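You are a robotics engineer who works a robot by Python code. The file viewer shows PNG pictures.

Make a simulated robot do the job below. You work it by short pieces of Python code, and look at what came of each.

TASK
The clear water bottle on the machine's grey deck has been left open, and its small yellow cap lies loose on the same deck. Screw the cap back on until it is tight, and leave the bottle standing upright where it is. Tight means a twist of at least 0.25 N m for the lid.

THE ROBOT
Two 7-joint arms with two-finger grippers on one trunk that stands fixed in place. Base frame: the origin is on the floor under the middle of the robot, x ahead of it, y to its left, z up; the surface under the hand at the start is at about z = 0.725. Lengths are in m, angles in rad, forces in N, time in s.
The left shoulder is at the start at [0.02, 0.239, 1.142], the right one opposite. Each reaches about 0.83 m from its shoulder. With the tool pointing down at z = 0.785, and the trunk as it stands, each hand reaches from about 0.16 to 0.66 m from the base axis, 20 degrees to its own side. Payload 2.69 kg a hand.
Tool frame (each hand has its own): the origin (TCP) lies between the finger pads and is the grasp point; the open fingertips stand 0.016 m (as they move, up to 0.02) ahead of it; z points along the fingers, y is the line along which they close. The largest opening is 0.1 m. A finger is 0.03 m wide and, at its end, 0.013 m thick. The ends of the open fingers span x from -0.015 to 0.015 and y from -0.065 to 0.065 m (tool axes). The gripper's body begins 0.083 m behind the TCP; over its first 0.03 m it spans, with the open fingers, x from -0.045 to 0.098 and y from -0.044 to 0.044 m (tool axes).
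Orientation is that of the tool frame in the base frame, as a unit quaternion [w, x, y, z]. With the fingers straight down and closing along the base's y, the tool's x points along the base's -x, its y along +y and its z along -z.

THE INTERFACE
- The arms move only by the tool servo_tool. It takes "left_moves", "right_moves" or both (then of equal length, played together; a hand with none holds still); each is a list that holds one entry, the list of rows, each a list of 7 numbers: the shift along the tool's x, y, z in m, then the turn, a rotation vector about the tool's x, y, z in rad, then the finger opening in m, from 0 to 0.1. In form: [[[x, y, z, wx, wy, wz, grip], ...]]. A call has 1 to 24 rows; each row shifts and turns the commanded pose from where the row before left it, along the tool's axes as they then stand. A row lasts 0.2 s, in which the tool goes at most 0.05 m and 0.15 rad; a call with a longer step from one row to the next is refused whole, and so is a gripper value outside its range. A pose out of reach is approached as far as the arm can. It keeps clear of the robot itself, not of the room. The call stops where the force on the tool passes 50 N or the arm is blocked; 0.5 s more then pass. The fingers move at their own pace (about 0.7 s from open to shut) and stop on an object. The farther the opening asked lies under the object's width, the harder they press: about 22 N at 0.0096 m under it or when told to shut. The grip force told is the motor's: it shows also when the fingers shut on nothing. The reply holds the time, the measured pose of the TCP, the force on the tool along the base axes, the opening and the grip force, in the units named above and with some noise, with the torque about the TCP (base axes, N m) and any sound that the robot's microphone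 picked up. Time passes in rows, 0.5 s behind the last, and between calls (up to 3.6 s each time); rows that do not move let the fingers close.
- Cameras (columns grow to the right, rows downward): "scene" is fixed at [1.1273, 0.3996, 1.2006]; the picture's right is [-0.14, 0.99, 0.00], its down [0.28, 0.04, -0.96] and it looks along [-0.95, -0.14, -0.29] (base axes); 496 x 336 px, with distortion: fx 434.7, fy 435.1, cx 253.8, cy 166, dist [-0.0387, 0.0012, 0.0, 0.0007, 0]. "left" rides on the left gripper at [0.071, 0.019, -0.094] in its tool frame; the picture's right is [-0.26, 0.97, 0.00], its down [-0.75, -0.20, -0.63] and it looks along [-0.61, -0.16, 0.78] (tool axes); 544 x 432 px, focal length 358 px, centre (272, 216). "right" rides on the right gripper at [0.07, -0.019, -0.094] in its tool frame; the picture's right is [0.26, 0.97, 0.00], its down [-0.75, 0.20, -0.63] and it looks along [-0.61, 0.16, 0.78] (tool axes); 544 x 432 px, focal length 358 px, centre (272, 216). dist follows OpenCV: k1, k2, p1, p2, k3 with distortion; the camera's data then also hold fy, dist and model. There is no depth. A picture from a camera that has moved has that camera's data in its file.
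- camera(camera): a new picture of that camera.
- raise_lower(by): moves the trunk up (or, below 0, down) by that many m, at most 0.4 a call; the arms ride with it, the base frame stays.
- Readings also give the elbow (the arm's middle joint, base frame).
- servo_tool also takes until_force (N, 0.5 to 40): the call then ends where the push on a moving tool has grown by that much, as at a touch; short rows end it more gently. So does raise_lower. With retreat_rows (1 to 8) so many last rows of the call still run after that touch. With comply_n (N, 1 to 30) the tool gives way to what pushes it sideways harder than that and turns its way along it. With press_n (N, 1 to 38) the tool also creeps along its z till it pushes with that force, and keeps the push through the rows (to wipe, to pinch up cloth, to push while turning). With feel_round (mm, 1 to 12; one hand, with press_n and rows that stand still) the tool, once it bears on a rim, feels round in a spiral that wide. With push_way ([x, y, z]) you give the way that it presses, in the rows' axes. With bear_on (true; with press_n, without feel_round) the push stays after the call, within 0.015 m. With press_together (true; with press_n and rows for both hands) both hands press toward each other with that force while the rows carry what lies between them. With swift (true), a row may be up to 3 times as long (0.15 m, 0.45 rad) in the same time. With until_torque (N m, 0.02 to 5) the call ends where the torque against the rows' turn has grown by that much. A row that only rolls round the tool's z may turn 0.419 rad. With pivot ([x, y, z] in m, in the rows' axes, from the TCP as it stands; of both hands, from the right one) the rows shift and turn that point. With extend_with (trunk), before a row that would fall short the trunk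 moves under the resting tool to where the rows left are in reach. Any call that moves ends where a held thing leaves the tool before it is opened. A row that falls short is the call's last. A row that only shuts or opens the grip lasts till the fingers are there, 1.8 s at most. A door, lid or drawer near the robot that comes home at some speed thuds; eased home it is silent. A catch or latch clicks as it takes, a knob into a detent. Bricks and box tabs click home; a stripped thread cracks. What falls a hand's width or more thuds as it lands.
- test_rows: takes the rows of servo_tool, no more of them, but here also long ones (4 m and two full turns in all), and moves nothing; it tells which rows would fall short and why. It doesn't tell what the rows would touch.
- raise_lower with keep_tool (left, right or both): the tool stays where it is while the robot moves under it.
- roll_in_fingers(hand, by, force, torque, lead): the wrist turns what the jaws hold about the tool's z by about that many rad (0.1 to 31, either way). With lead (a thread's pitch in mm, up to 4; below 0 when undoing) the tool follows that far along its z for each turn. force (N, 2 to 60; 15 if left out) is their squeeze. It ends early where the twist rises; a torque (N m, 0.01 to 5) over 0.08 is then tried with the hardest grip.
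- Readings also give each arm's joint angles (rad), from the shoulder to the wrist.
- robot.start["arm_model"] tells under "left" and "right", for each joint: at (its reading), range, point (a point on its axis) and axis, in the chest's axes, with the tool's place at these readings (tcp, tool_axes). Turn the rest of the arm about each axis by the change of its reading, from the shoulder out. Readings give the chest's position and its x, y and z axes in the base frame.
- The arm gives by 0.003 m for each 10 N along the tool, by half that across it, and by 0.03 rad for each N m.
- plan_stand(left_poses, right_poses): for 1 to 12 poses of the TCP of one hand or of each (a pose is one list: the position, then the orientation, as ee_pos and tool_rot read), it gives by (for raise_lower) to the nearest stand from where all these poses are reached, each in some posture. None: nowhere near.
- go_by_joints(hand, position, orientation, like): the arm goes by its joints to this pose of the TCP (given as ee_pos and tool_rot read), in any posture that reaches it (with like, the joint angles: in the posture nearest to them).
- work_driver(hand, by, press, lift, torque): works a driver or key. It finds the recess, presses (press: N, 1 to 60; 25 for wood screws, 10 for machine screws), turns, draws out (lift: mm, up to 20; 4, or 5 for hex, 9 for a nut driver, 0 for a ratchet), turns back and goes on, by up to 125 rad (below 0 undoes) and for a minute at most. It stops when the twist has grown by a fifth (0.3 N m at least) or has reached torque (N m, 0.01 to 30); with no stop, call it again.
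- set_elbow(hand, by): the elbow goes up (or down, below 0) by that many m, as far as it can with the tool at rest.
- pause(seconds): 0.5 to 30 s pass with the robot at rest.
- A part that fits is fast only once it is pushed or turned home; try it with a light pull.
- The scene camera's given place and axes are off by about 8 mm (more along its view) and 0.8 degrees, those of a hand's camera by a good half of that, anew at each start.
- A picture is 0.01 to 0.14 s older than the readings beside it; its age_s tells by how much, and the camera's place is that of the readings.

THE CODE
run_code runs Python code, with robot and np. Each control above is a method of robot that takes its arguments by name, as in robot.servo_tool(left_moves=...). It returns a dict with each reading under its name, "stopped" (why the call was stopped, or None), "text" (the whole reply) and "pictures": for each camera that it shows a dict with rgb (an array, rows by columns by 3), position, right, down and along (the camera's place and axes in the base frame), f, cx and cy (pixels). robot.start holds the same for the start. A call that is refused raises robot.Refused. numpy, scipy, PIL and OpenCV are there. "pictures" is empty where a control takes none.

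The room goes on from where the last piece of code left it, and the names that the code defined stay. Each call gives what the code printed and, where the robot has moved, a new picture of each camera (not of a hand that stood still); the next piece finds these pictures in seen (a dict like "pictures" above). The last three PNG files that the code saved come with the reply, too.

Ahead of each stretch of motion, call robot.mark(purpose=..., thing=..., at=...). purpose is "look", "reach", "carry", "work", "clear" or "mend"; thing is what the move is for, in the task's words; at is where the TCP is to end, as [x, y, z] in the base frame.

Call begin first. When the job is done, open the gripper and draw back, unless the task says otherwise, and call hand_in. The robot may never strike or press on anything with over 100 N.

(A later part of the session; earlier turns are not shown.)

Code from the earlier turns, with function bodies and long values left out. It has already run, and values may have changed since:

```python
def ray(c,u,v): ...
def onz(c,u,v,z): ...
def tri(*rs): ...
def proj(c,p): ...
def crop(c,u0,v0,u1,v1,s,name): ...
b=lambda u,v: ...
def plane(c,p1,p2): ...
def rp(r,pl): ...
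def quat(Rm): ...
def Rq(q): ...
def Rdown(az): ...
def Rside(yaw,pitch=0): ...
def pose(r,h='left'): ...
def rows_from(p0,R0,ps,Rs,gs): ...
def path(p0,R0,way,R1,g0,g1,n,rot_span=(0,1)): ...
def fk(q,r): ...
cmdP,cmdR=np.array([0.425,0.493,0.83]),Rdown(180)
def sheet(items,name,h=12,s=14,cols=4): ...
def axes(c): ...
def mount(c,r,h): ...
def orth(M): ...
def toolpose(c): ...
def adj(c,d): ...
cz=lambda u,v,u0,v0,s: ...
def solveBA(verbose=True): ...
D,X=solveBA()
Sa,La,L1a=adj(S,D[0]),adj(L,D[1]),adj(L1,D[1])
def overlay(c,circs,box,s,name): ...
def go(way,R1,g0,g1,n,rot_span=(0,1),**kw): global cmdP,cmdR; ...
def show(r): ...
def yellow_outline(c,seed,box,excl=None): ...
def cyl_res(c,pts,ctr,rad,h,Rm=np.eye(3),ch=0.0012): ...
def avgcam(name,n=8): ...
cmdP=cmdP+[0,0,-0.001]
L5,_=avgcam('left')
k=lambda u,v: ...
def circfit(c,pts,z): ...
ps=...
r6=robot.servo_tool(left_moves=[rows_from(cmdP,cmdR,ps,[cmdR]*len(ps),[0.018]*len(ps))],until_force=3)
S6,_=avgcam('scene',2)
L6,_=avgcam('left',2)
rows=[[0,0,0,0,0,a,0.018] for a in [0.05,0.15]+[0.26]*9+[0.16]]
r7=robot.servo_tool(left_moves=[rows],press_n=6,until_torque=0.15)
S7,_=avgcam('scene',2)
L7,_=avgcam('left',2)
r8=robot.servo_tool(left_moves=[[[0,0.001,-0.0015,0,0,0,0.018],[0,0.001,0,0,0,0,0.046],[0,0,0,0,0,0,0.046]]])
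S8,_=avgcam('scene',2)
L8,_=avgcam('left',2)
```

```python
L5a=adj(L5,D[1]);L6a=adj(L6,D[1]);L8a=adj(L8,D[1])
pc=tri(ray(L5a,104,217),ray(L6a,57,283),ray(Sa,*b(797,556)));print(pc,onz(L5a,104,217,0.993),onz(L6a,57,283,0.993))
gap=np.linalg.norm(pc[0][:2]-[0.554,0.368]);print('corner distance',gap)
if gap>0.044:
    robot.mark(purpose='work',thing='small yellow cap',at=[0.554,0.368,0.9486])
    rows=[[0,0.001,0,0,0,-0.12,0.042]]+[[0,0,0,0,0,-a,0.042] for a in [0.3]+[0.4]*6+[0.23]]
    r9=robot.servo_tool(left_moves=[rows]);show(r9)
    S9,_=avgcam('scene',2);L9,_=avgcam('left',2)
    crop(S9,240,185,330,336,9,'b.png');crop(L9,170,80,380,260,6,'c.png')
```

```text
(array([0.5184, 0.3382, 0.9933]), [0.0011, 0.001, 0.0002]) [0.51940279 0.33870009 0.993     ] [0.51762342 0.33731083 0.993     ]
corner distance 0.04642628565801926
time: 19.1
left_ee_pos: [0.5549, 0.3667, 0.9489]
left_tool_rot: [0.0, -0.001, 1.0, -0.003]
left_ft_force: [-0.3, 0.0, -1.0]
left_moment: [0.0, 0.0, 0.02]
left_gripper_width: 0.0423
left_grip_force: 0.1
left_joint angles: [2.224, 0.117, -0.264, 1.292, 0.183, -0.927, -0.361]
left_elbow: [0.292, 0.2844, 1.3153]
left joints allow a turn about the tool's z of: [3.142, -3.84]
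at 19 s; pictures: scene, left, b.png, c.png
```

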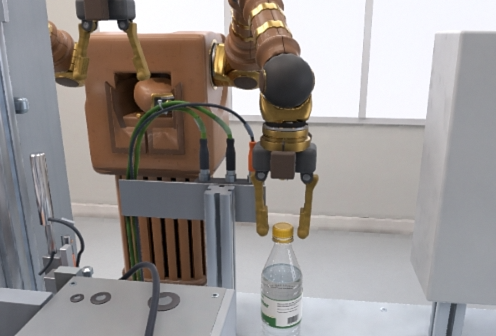

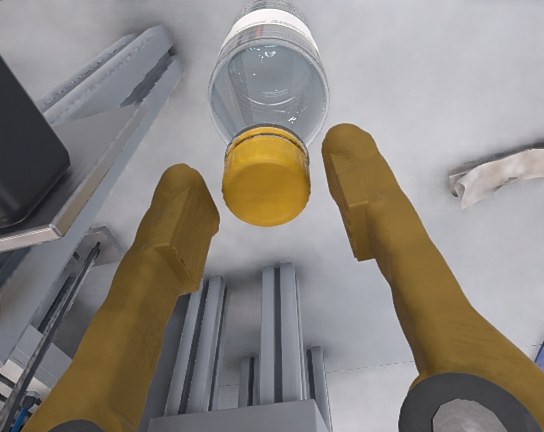

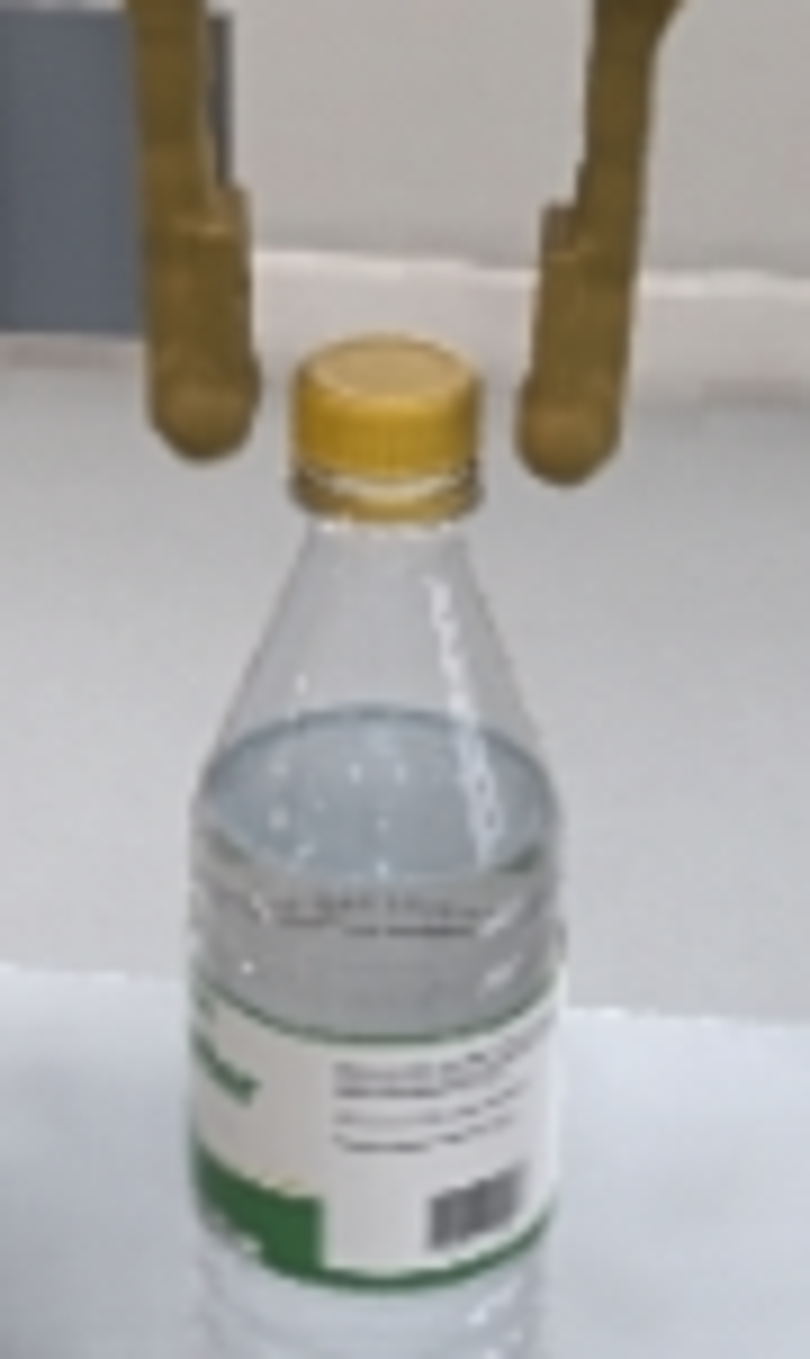

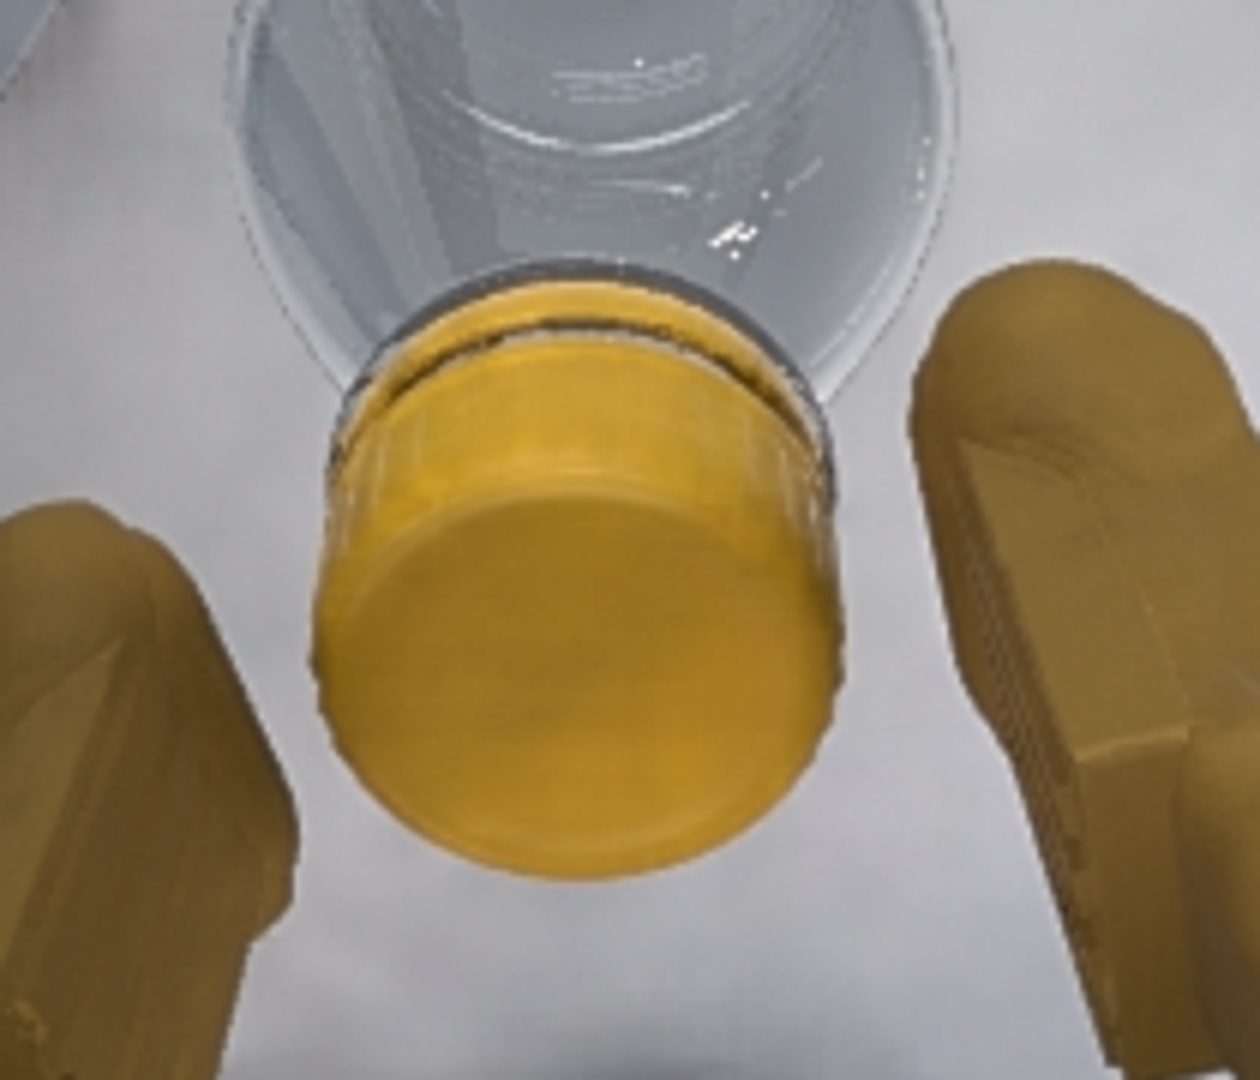

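```python
robot.mark(purpose='work',thing='small yellow cap',at=[0.5538,0.367,0.9486])
r10a=robot.servo_tool(left_moves=[[[0.001,0,-0.0005,0,0,0,0.042],[0,0,0,0,0,0,0.0],[0,0,0,0,0,0,0.0]]]);show(r10a)
r10=robot.servo_tool(left_moves=[[[0,0,0,0,0,0,0.0]]*4],press_n=16);show(r10)
S10,_=avgcam('scene',2);L10,_=avgcam('left',2)
crop(S10,240,185,330,336,9,'b.png');crop(L10,170,80,380,260,6,'c.png')
```

```text
time: 20.4
left_ee_pos: [0.5529, 0.3676, 0.95]
left_tool_rot: [-0.002, 0.0, 1.0, -0.004]
left_ft_force: [0.6, -0.5, 0.6]
left_mean force: [0.35, -0.22, -0.11]
left_moment: [-0.04, 0.01, -0.01]
left_gripper_width: 0.0314
left_grip_force: 21.8
left_joint angles: [2.227, 0.117, -0.262, 1.295, 0.183, -0.93, -0.361]
left_elbow: [0.2925, 0.2821, 1.3141]
left joints allow a turn about the tool's z of: [3.142, -3.84]
time: 21.5
left_ee_pos: [0.553, 0.3675, 0.95]
left_tool_rot: [0.0, 0.001, 1.0, -0.002]
left_ft_force: [-1.7, -0.6, 15.8]
left_mean force: [-0.75, 0.18, 12.75]
left_moment: [-0.04, 0.06, -0.04]
left_gripper_width: 0.0314
left_grip_force: 22.6
left_joint angles: [2.224, 0.119, -0.262, 1.29, 0.182, -0.927, -0.361]
left_elbow: [0.2913, 0.2866, 1.314]
left joints allow a turn about the tool's z of: [3.142, -3.84]
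at 21 s; pictures: scene, left, b.png, c.png
```

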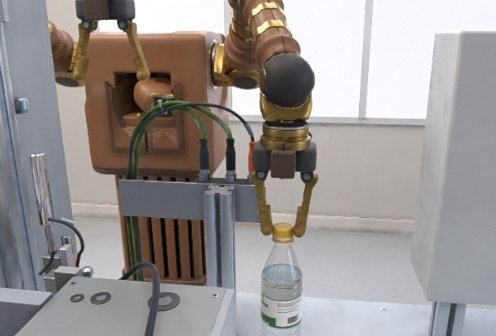

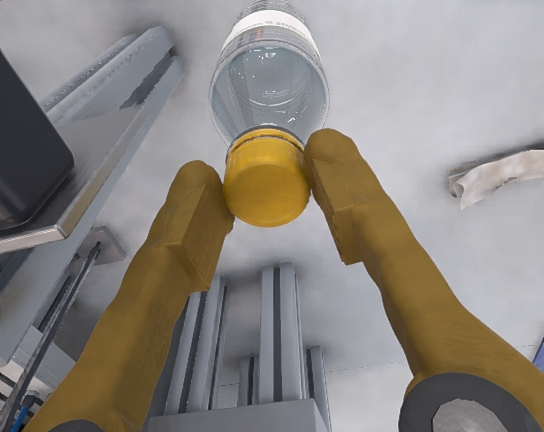

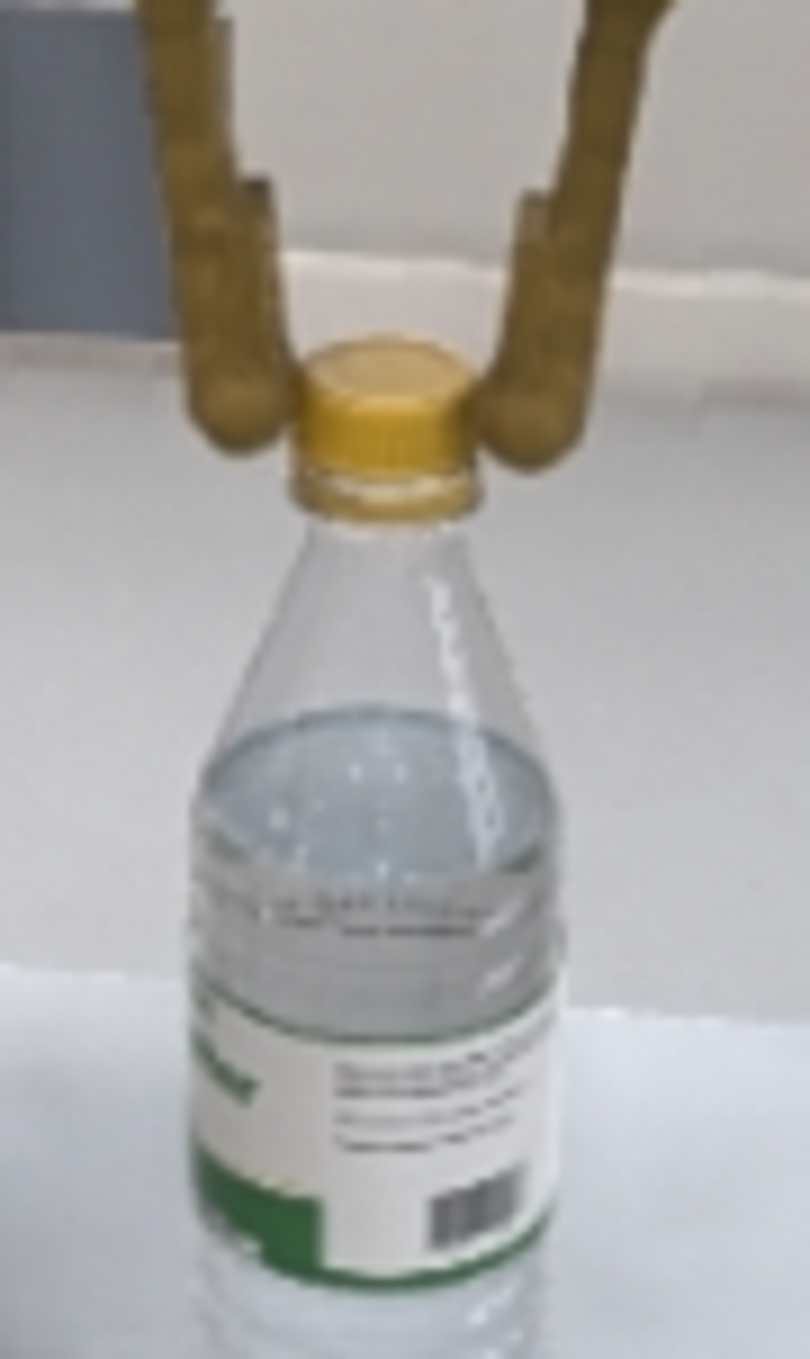

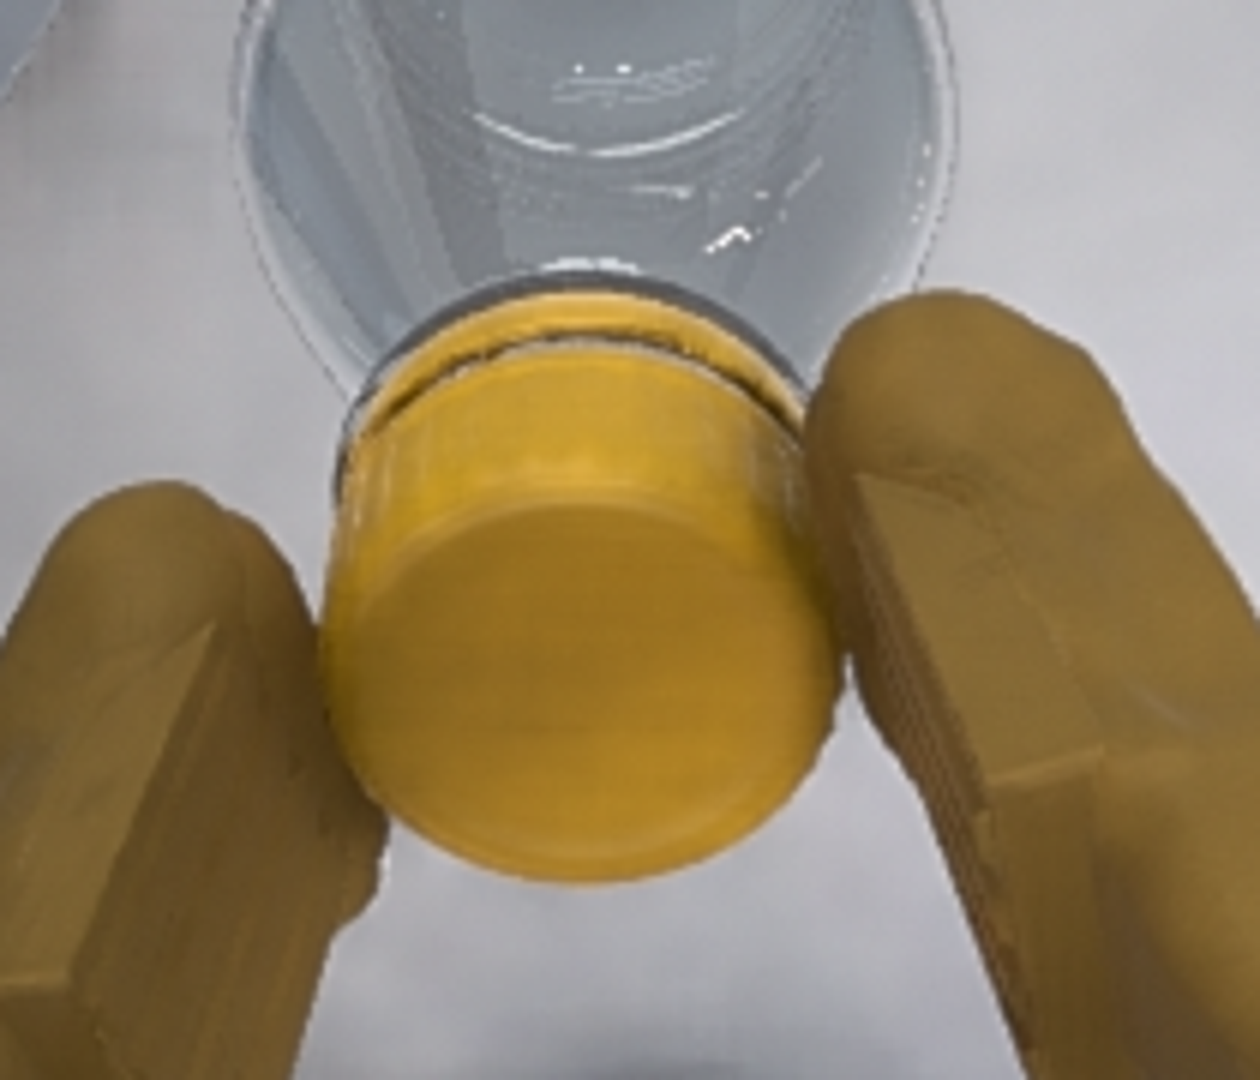

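```python
robot.mark(purpose='work',thing='small yellow cap',at=[0.5535,0.3675,0.949])
rows=[[0,0,0,0,0,a,0.0] for a in [0.07]+[0.16]*12+[0.08]]
r11=robot.servo_tool(left_moves=[rows],press_n=16,until_torque=0.1);show(r11)
S11,_=avgcam('scene',2);L11,_=avgcam('left',2)
crop(S11,240,185,330,336,9,'b.png');crop(L11,170,80,380,260,6,'c.png')
def az(r): R=Rq(r['left_tool_rot']);return np.degrees(np.arctan2(R[1,0],R[0,0]))
print(az(r11))
```

```text
time: 24.8
left_ee_pos: [0.5544, 0.3673, 0.9486]
left_tool_rot: [0.0, 0.821, 0.572, -0.001]
left_ft_force: [0.1, -0.6, 2.8]
left_moment: [0.02, 0.01, -0.01]
left_gripper_width: 0.0314
left_grip_force: 21.6
left_joint angles: [2.244, 0.386, 0.119, 1.293, -0.403, -0.958, -1.923]
left_elbow: [0.2722, 0.357, 1.3064]
left joints allow a turn about the tool's z of: [1.222, -5.585]
stopped in row 14 (left hand): the torque grew by the amount asked; the commanded pose is now the measured one
69.73078090946464
at 25 s; pictures: scene, left, b.png, c.png
```

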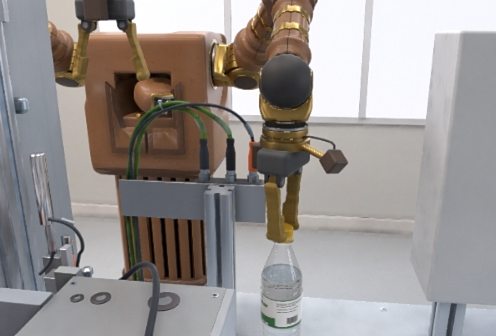

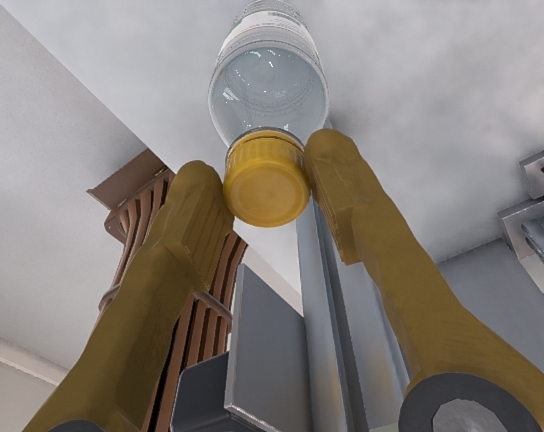

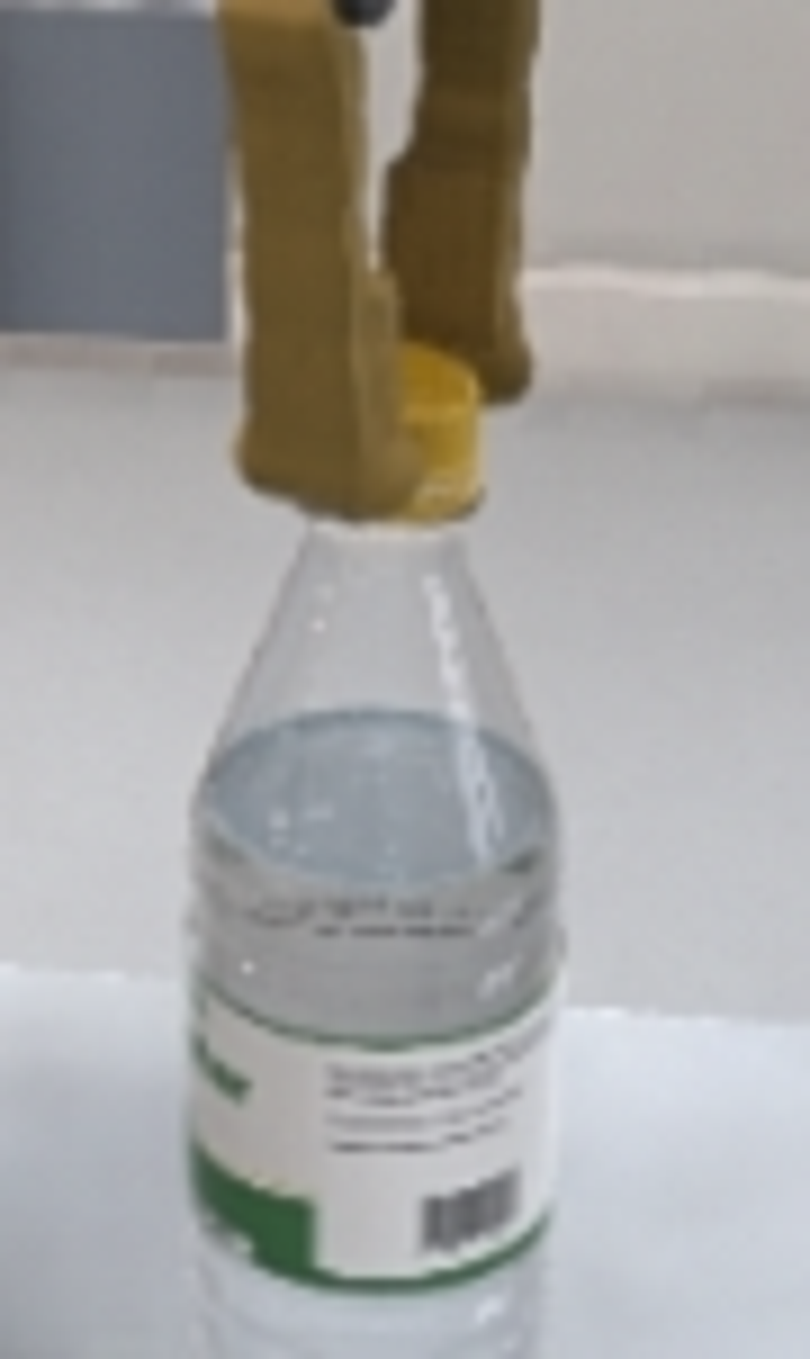

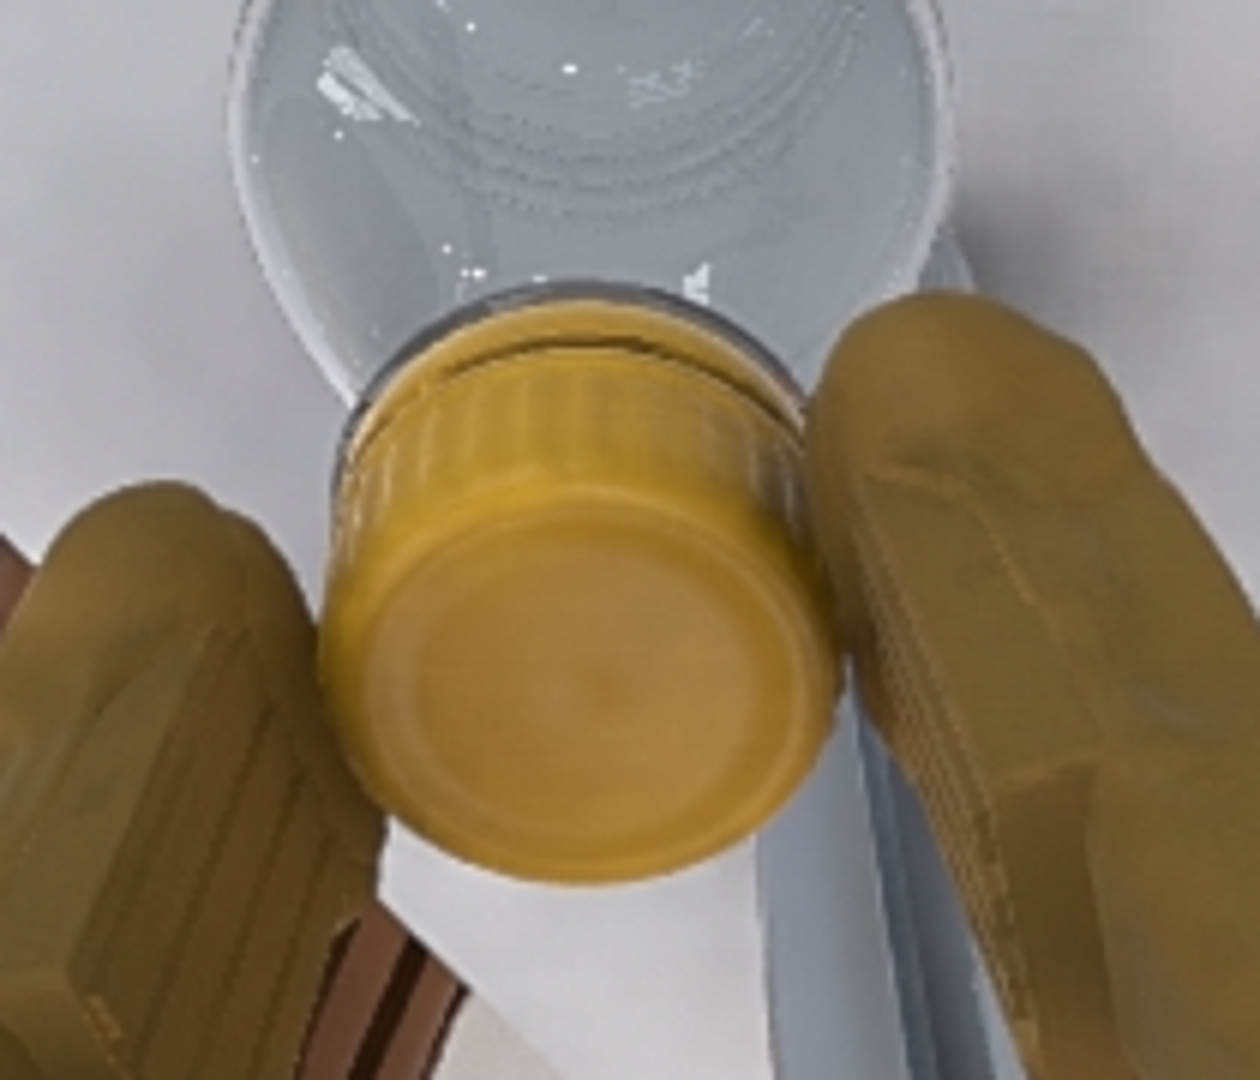

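```python
robot.mark(purpose='work',thing='small yellow cap',at=[0.554,0.3675,0.9485])
rows=[[0,0,0,0,0,a,0.0] for a in [0,0,0,0]+[0.045]*6]
r12=robot.servo_tool(left_moves=[rows],press_n=28,until_torque=0.5);show(r12)
S12,_=avgcam('scene',2);L12,_=avgcam('left',2)
crop(S12,240,185,330,336,9,'b.png');crop(L12,170,80,380,260,6,'c.png')
print(az(r12))
```

```text
time: 27.5
left_ee_pos: [0.5553, 0.3655, 0.9478]
left_tool_rot: [0.003, 0.884, 0.467, 0.006]
left_ft_force: [0.0, -0.3, 28.3]
left_moment: [0.0, 0.11, 0.25]
left_gripper_width: 0.0314
left_grip_force: 21.9
left_joint angles: [2.232, 0.417, 0.169, 1.288, -0.469, -0.962, -2.131]
left_elbow: [0.2731, 0.3656, 1.3038]
left joints allow a turn about the tool's z of: [1.047, -5.934]
55.695685857655356
at 28 s; pictures: scene, left, b.png, c.png
```

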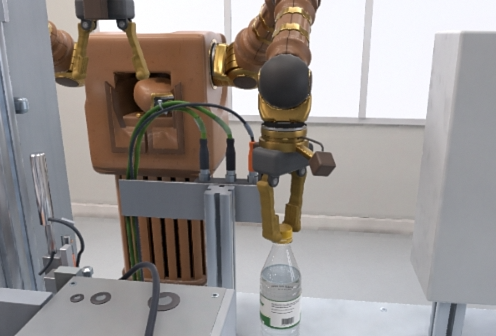

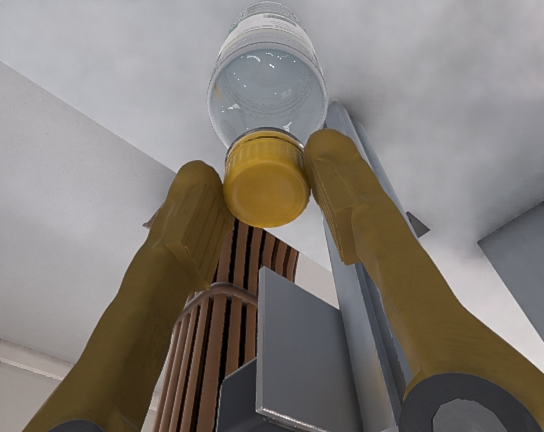

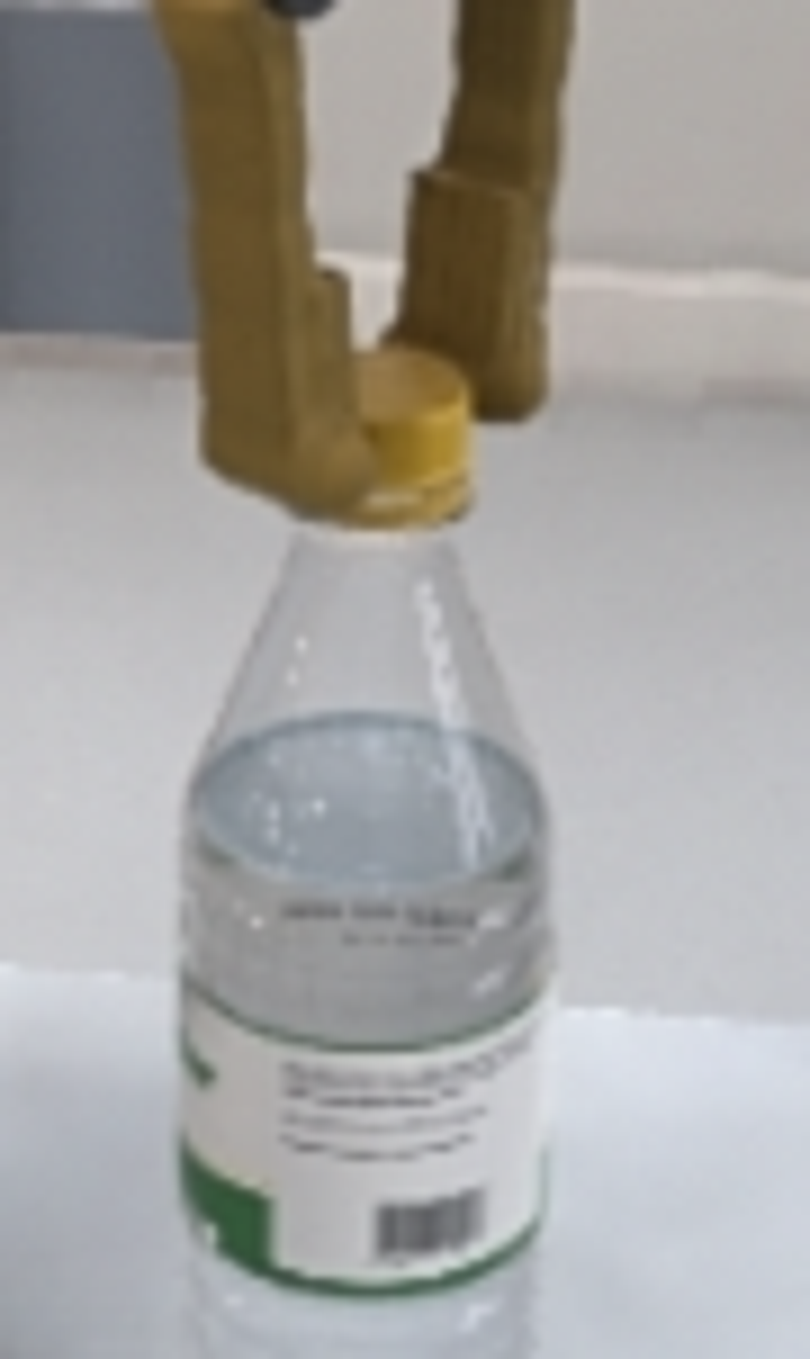

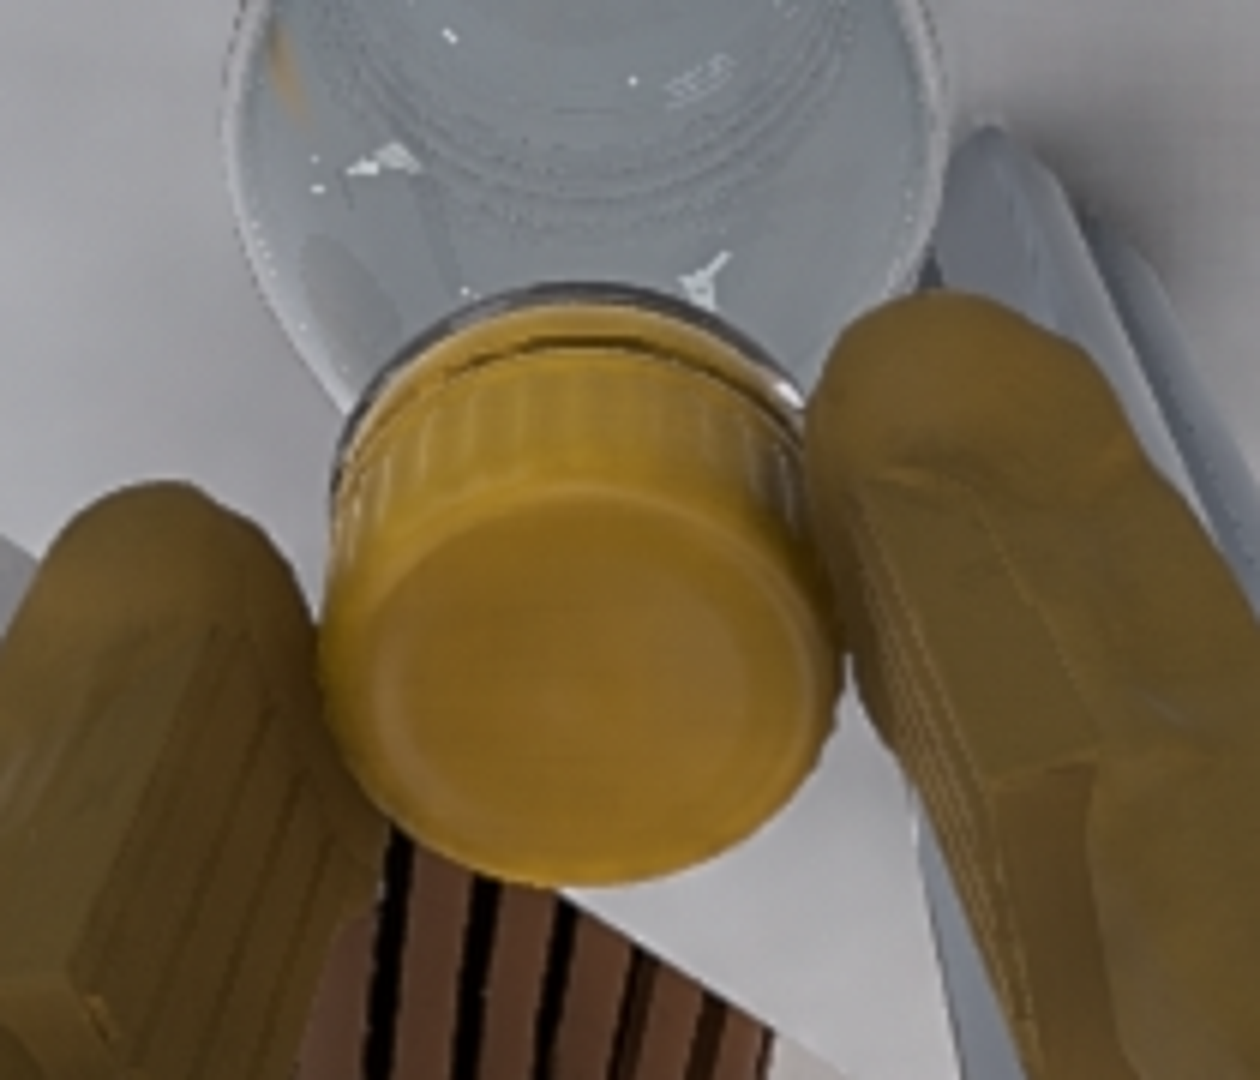

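```python
robot.mark(purpose='work',thing='small yellow cap',at=[0.555,0.366,0.948])
rows=[[0,0,0,0,0,a,0.0] for a in [0,0,0]+[0.03]*4+[0,0]]
r13=robot.servo_tool(left_moves=[rows],press_n=37,until_torque=0.3);show(r13)
S13,_=avgcam('scene',2);L13,_=avgcam('left',2)
crop(S13,240,185,330,336,9,'b.png');crop(L13,170,80,380,260,6,'c.png')
print(az(r13))
```

```text
time: 29.7
left_ee_pos: [0.5564, 0.3644, 0.9401]
left_tool_rot: [0.004, 0.913, 0.408, 0.008]
left_ft_force: [-1.2, 1.2, 33.2]
left_mean force: [-0.7, 0.54, 31.29]
left_moment: [-0.02, 0.02, 0.05]
left_gripper_width: 0.0306
left_grip_force: 21.9
left_joint angles: [2.211, 0.435, 0.194, 1.292, -0.506, -0.944, -2.239]
left_elbow: [0.2711, 0.3694, 1.2981]
left joints allow a turn about the tool's z of: [0.873, -6.109]
48.16216924893472
at 30 s; pictures: scene, left, b.png, c.png
```

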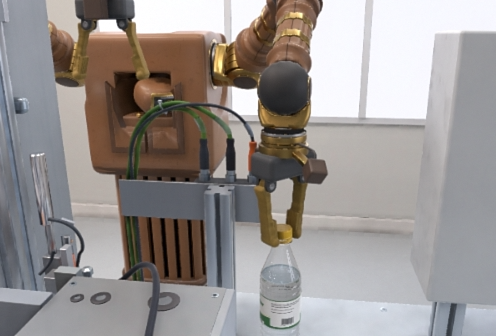

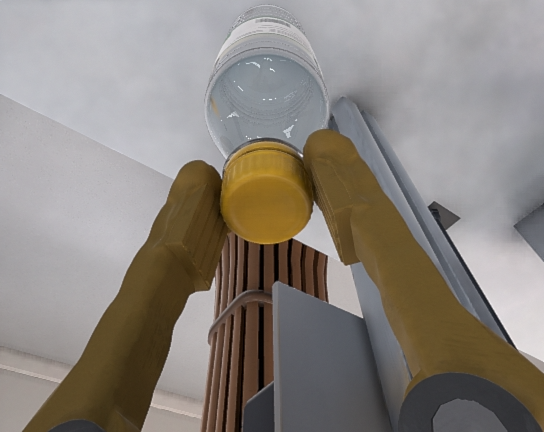

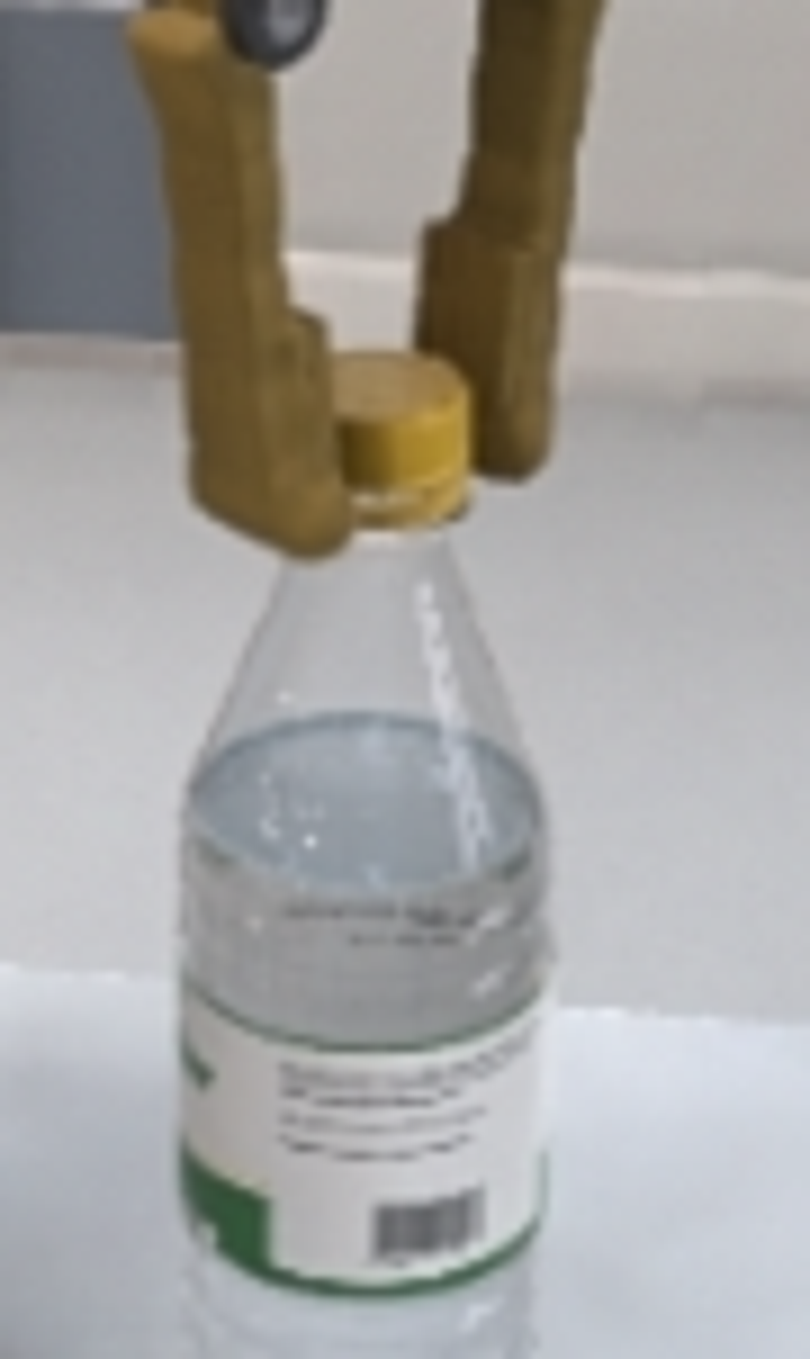

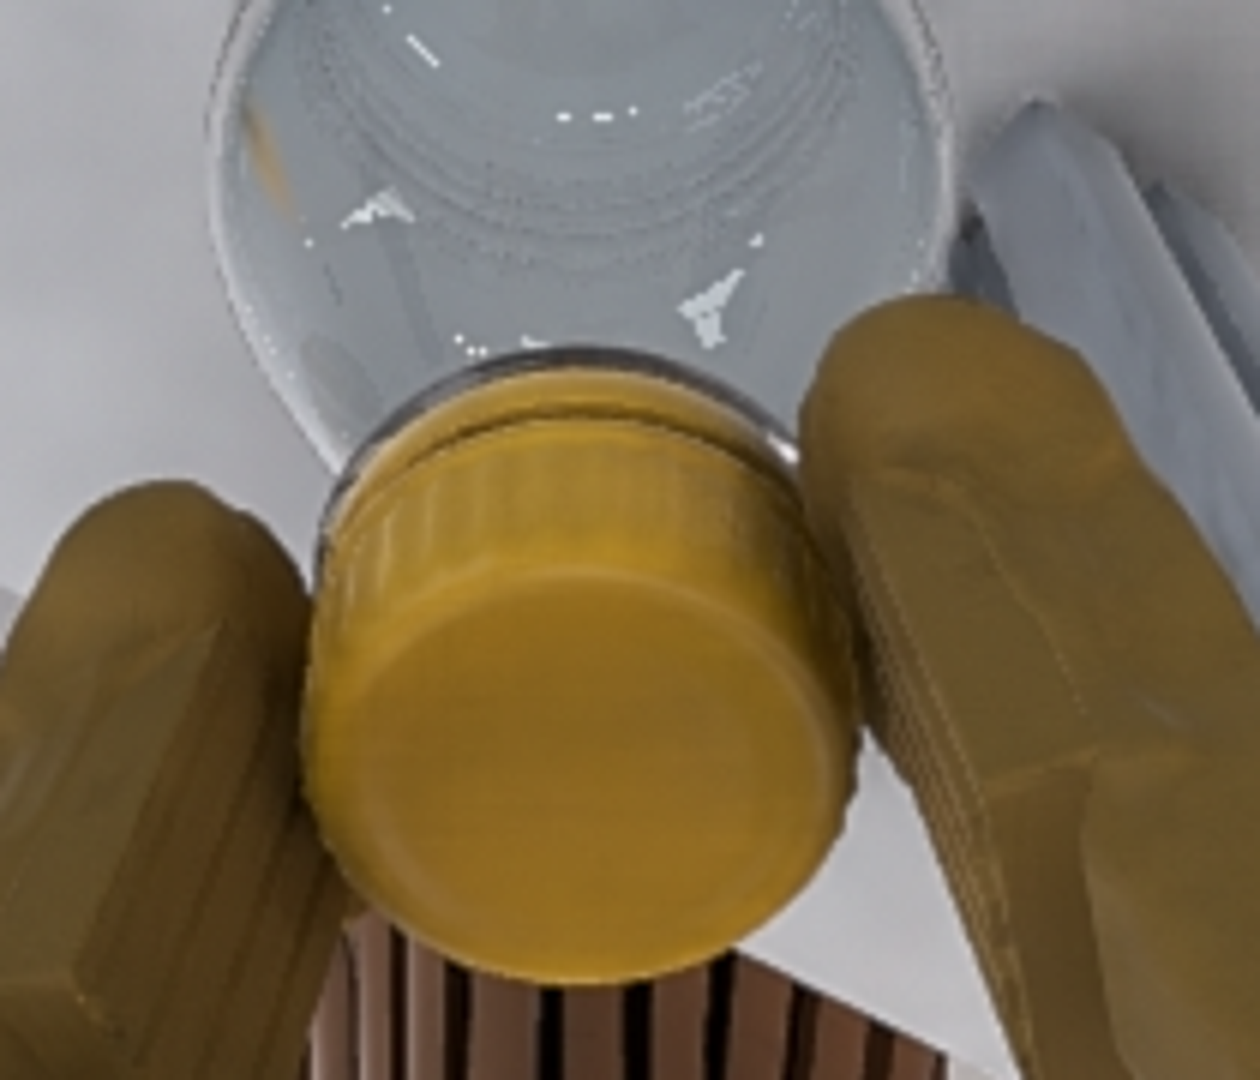

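```python
def Rside2(yaw,pitch=0):
    a=np.radians(yaw);p=np.radians(pitch);z=np.array([np.cos(a)*np.cos(p),np.sin(a)*np.cos(p),-np.sin(p)]);y=np.array([-np.sin(a),np.cos(a),0]);return np.c_[np.cross(y,z),y,z]
pr,Rr=pose(r13,'right');print(pr,r13['right_joint angles'])
def rtest(T,yaw,pitch):
    Rt=Rside2(yaw,pitch);T=np.array(T);pre=T-0.08*Rt[:,2]
    rows=path(pr,Rr,[[0.385,0.15,1.0],pre],Rt,0.1,0.1,16,(0,0.9))+rows_from(pre,Rt,[T-0.04*Rt[:,2],T],[Rt]*2,[0.1]*2)
    print(T,yaw,pitch,robot.test_rows(right_moves=[rows])['text'][:330])
for T in ([0.45,0.37,0.84],[0.43,0.35,0.84],[0.43,0.32,0.84],[0.41,0.30,0.86]):
    for yaw,pitch in ((60,20),(70,25),(60,30)):
        rtest(T,yaw,pitch)
```

```text
[0.4235 0.0579 1.1571] [2.133, 0.014, 1.525, 1.271, 2.103, 1.698, -1.866]
[0.45 0.37 0.84] 60 20 right hand would fall short: row 17, 18 (row 17: the arm would meet the robot's body; short by 0.01 m and 0.0 rad; no clear posture reaches the last pose from here; with extend_with the robot looks for a place from which the rows are in reach)
[0.45 0.37 0.84] 70 25 right hand would fall short: row 18 (row 18: the arm would meet the robot's body; short by 0.039 m and 0.0 rad; no clear posture reaches the last pose from here; with extend_with the robot looks for a place from which the rows are in reach)
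[0.45 0.37 0.84] 60 30 right hand would fall short: row 17, 18 (row 17: the arm would meet the robot's body; short by 0.01 m and 0.0 rad; no clear posture reaches the last pose from here; with extend_with the robot looks for a place from which the rows are in reach)
[0.43 0.35 0.84] 60 20 right hand would fall short: row 18 (row 18: the arm would meet the robot's body; short by 0.028 m and 0.0 rad; the last pose is in reach with the trunk moved by -0.1 m; with extend_with the robot looks for a place from which the rows are in reach)
[0.43 0.35 0.84] 70 25 right hand would fall short: row 18 (row 18: the arm would meet the robot's body; short by 0.014 m and 0.0 rad; the last pose is in reach with the trunk moved by -0.05 m; with extend_with the robot looks for a place from which the rows are in reach)
[0.43 0.35 0.84] 60 30 right hand would fall short: row 18 (row 18: the arm would meet the robot's body; short by 0.041 m and 0.0 rad; no clear posture reaches the last pose from here; with extend_with the robot looks for a place from which the rows are in reach)
[0.43 0.32 0.84] 60 20 every row is in reach
[0.43 0.32 0.84] 70 25 every row is in reach
[0.43 0.32 0.84] 60 30 every row is in reach
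[0.41 0.3  0.86] 60 20 every row is in reach
[0.41 0.3  0.86] 70 25 every row is in reach
[0.41 0.3  0.86] 60 30 every row is in reach
at 30 s; pictures: scene
```

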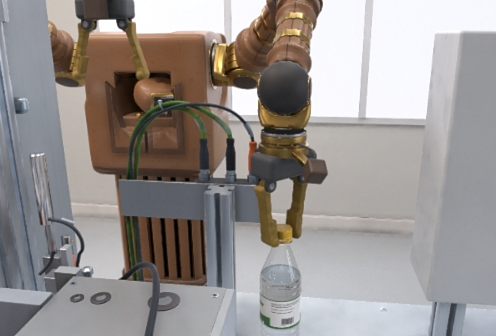

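```python
robot.mark(purpose='mend',thing='small yellow cap',at=[0.555,0.366,0.9485])
rows=[[0,0,-0.005,0,0,0,0.0],[0,0,-0.0045,0,0,0,0.0],[0,0,0,0,0,0,0.042],[0,0,-0.005,0,0,0,0.042],[0,0,-0.005,0,0,0,0.042]]
r14=robot.servo_tool(left_moves=[rows]);show(r14)
S14,_=avgcam('scene',2);L14,_=avgcam('left',2)
crop(S14,240,185,330,336,9,'b.png');crop(L14,170,80,380,260,6,'c.png')
print(az(r14))
```

```text
time: 31.2
left_ee_pos: [0.5532, 0.3675, 0.9404]
left_tool_rot: [0.001, 0.913, 0.408, 0.0]
left_ft_force: [0.2, 0.0, -0.3]
left_moment: [0.01, 0.04, -0.03]
left_gripper_width: 0.0416
left_grip_force: 0.3
left_joint angles: [2.225, 0.435, 0.19, 1.3, -0.504, -0.962, -2.239]
left_elbow: [0.2715, 0.3676, 1.298]
left joints allow a turn about the tool's z of: [0.873, -6.109]
48.15763178668117
at 31 s; pictures: scene, left, b.png, c.png
```

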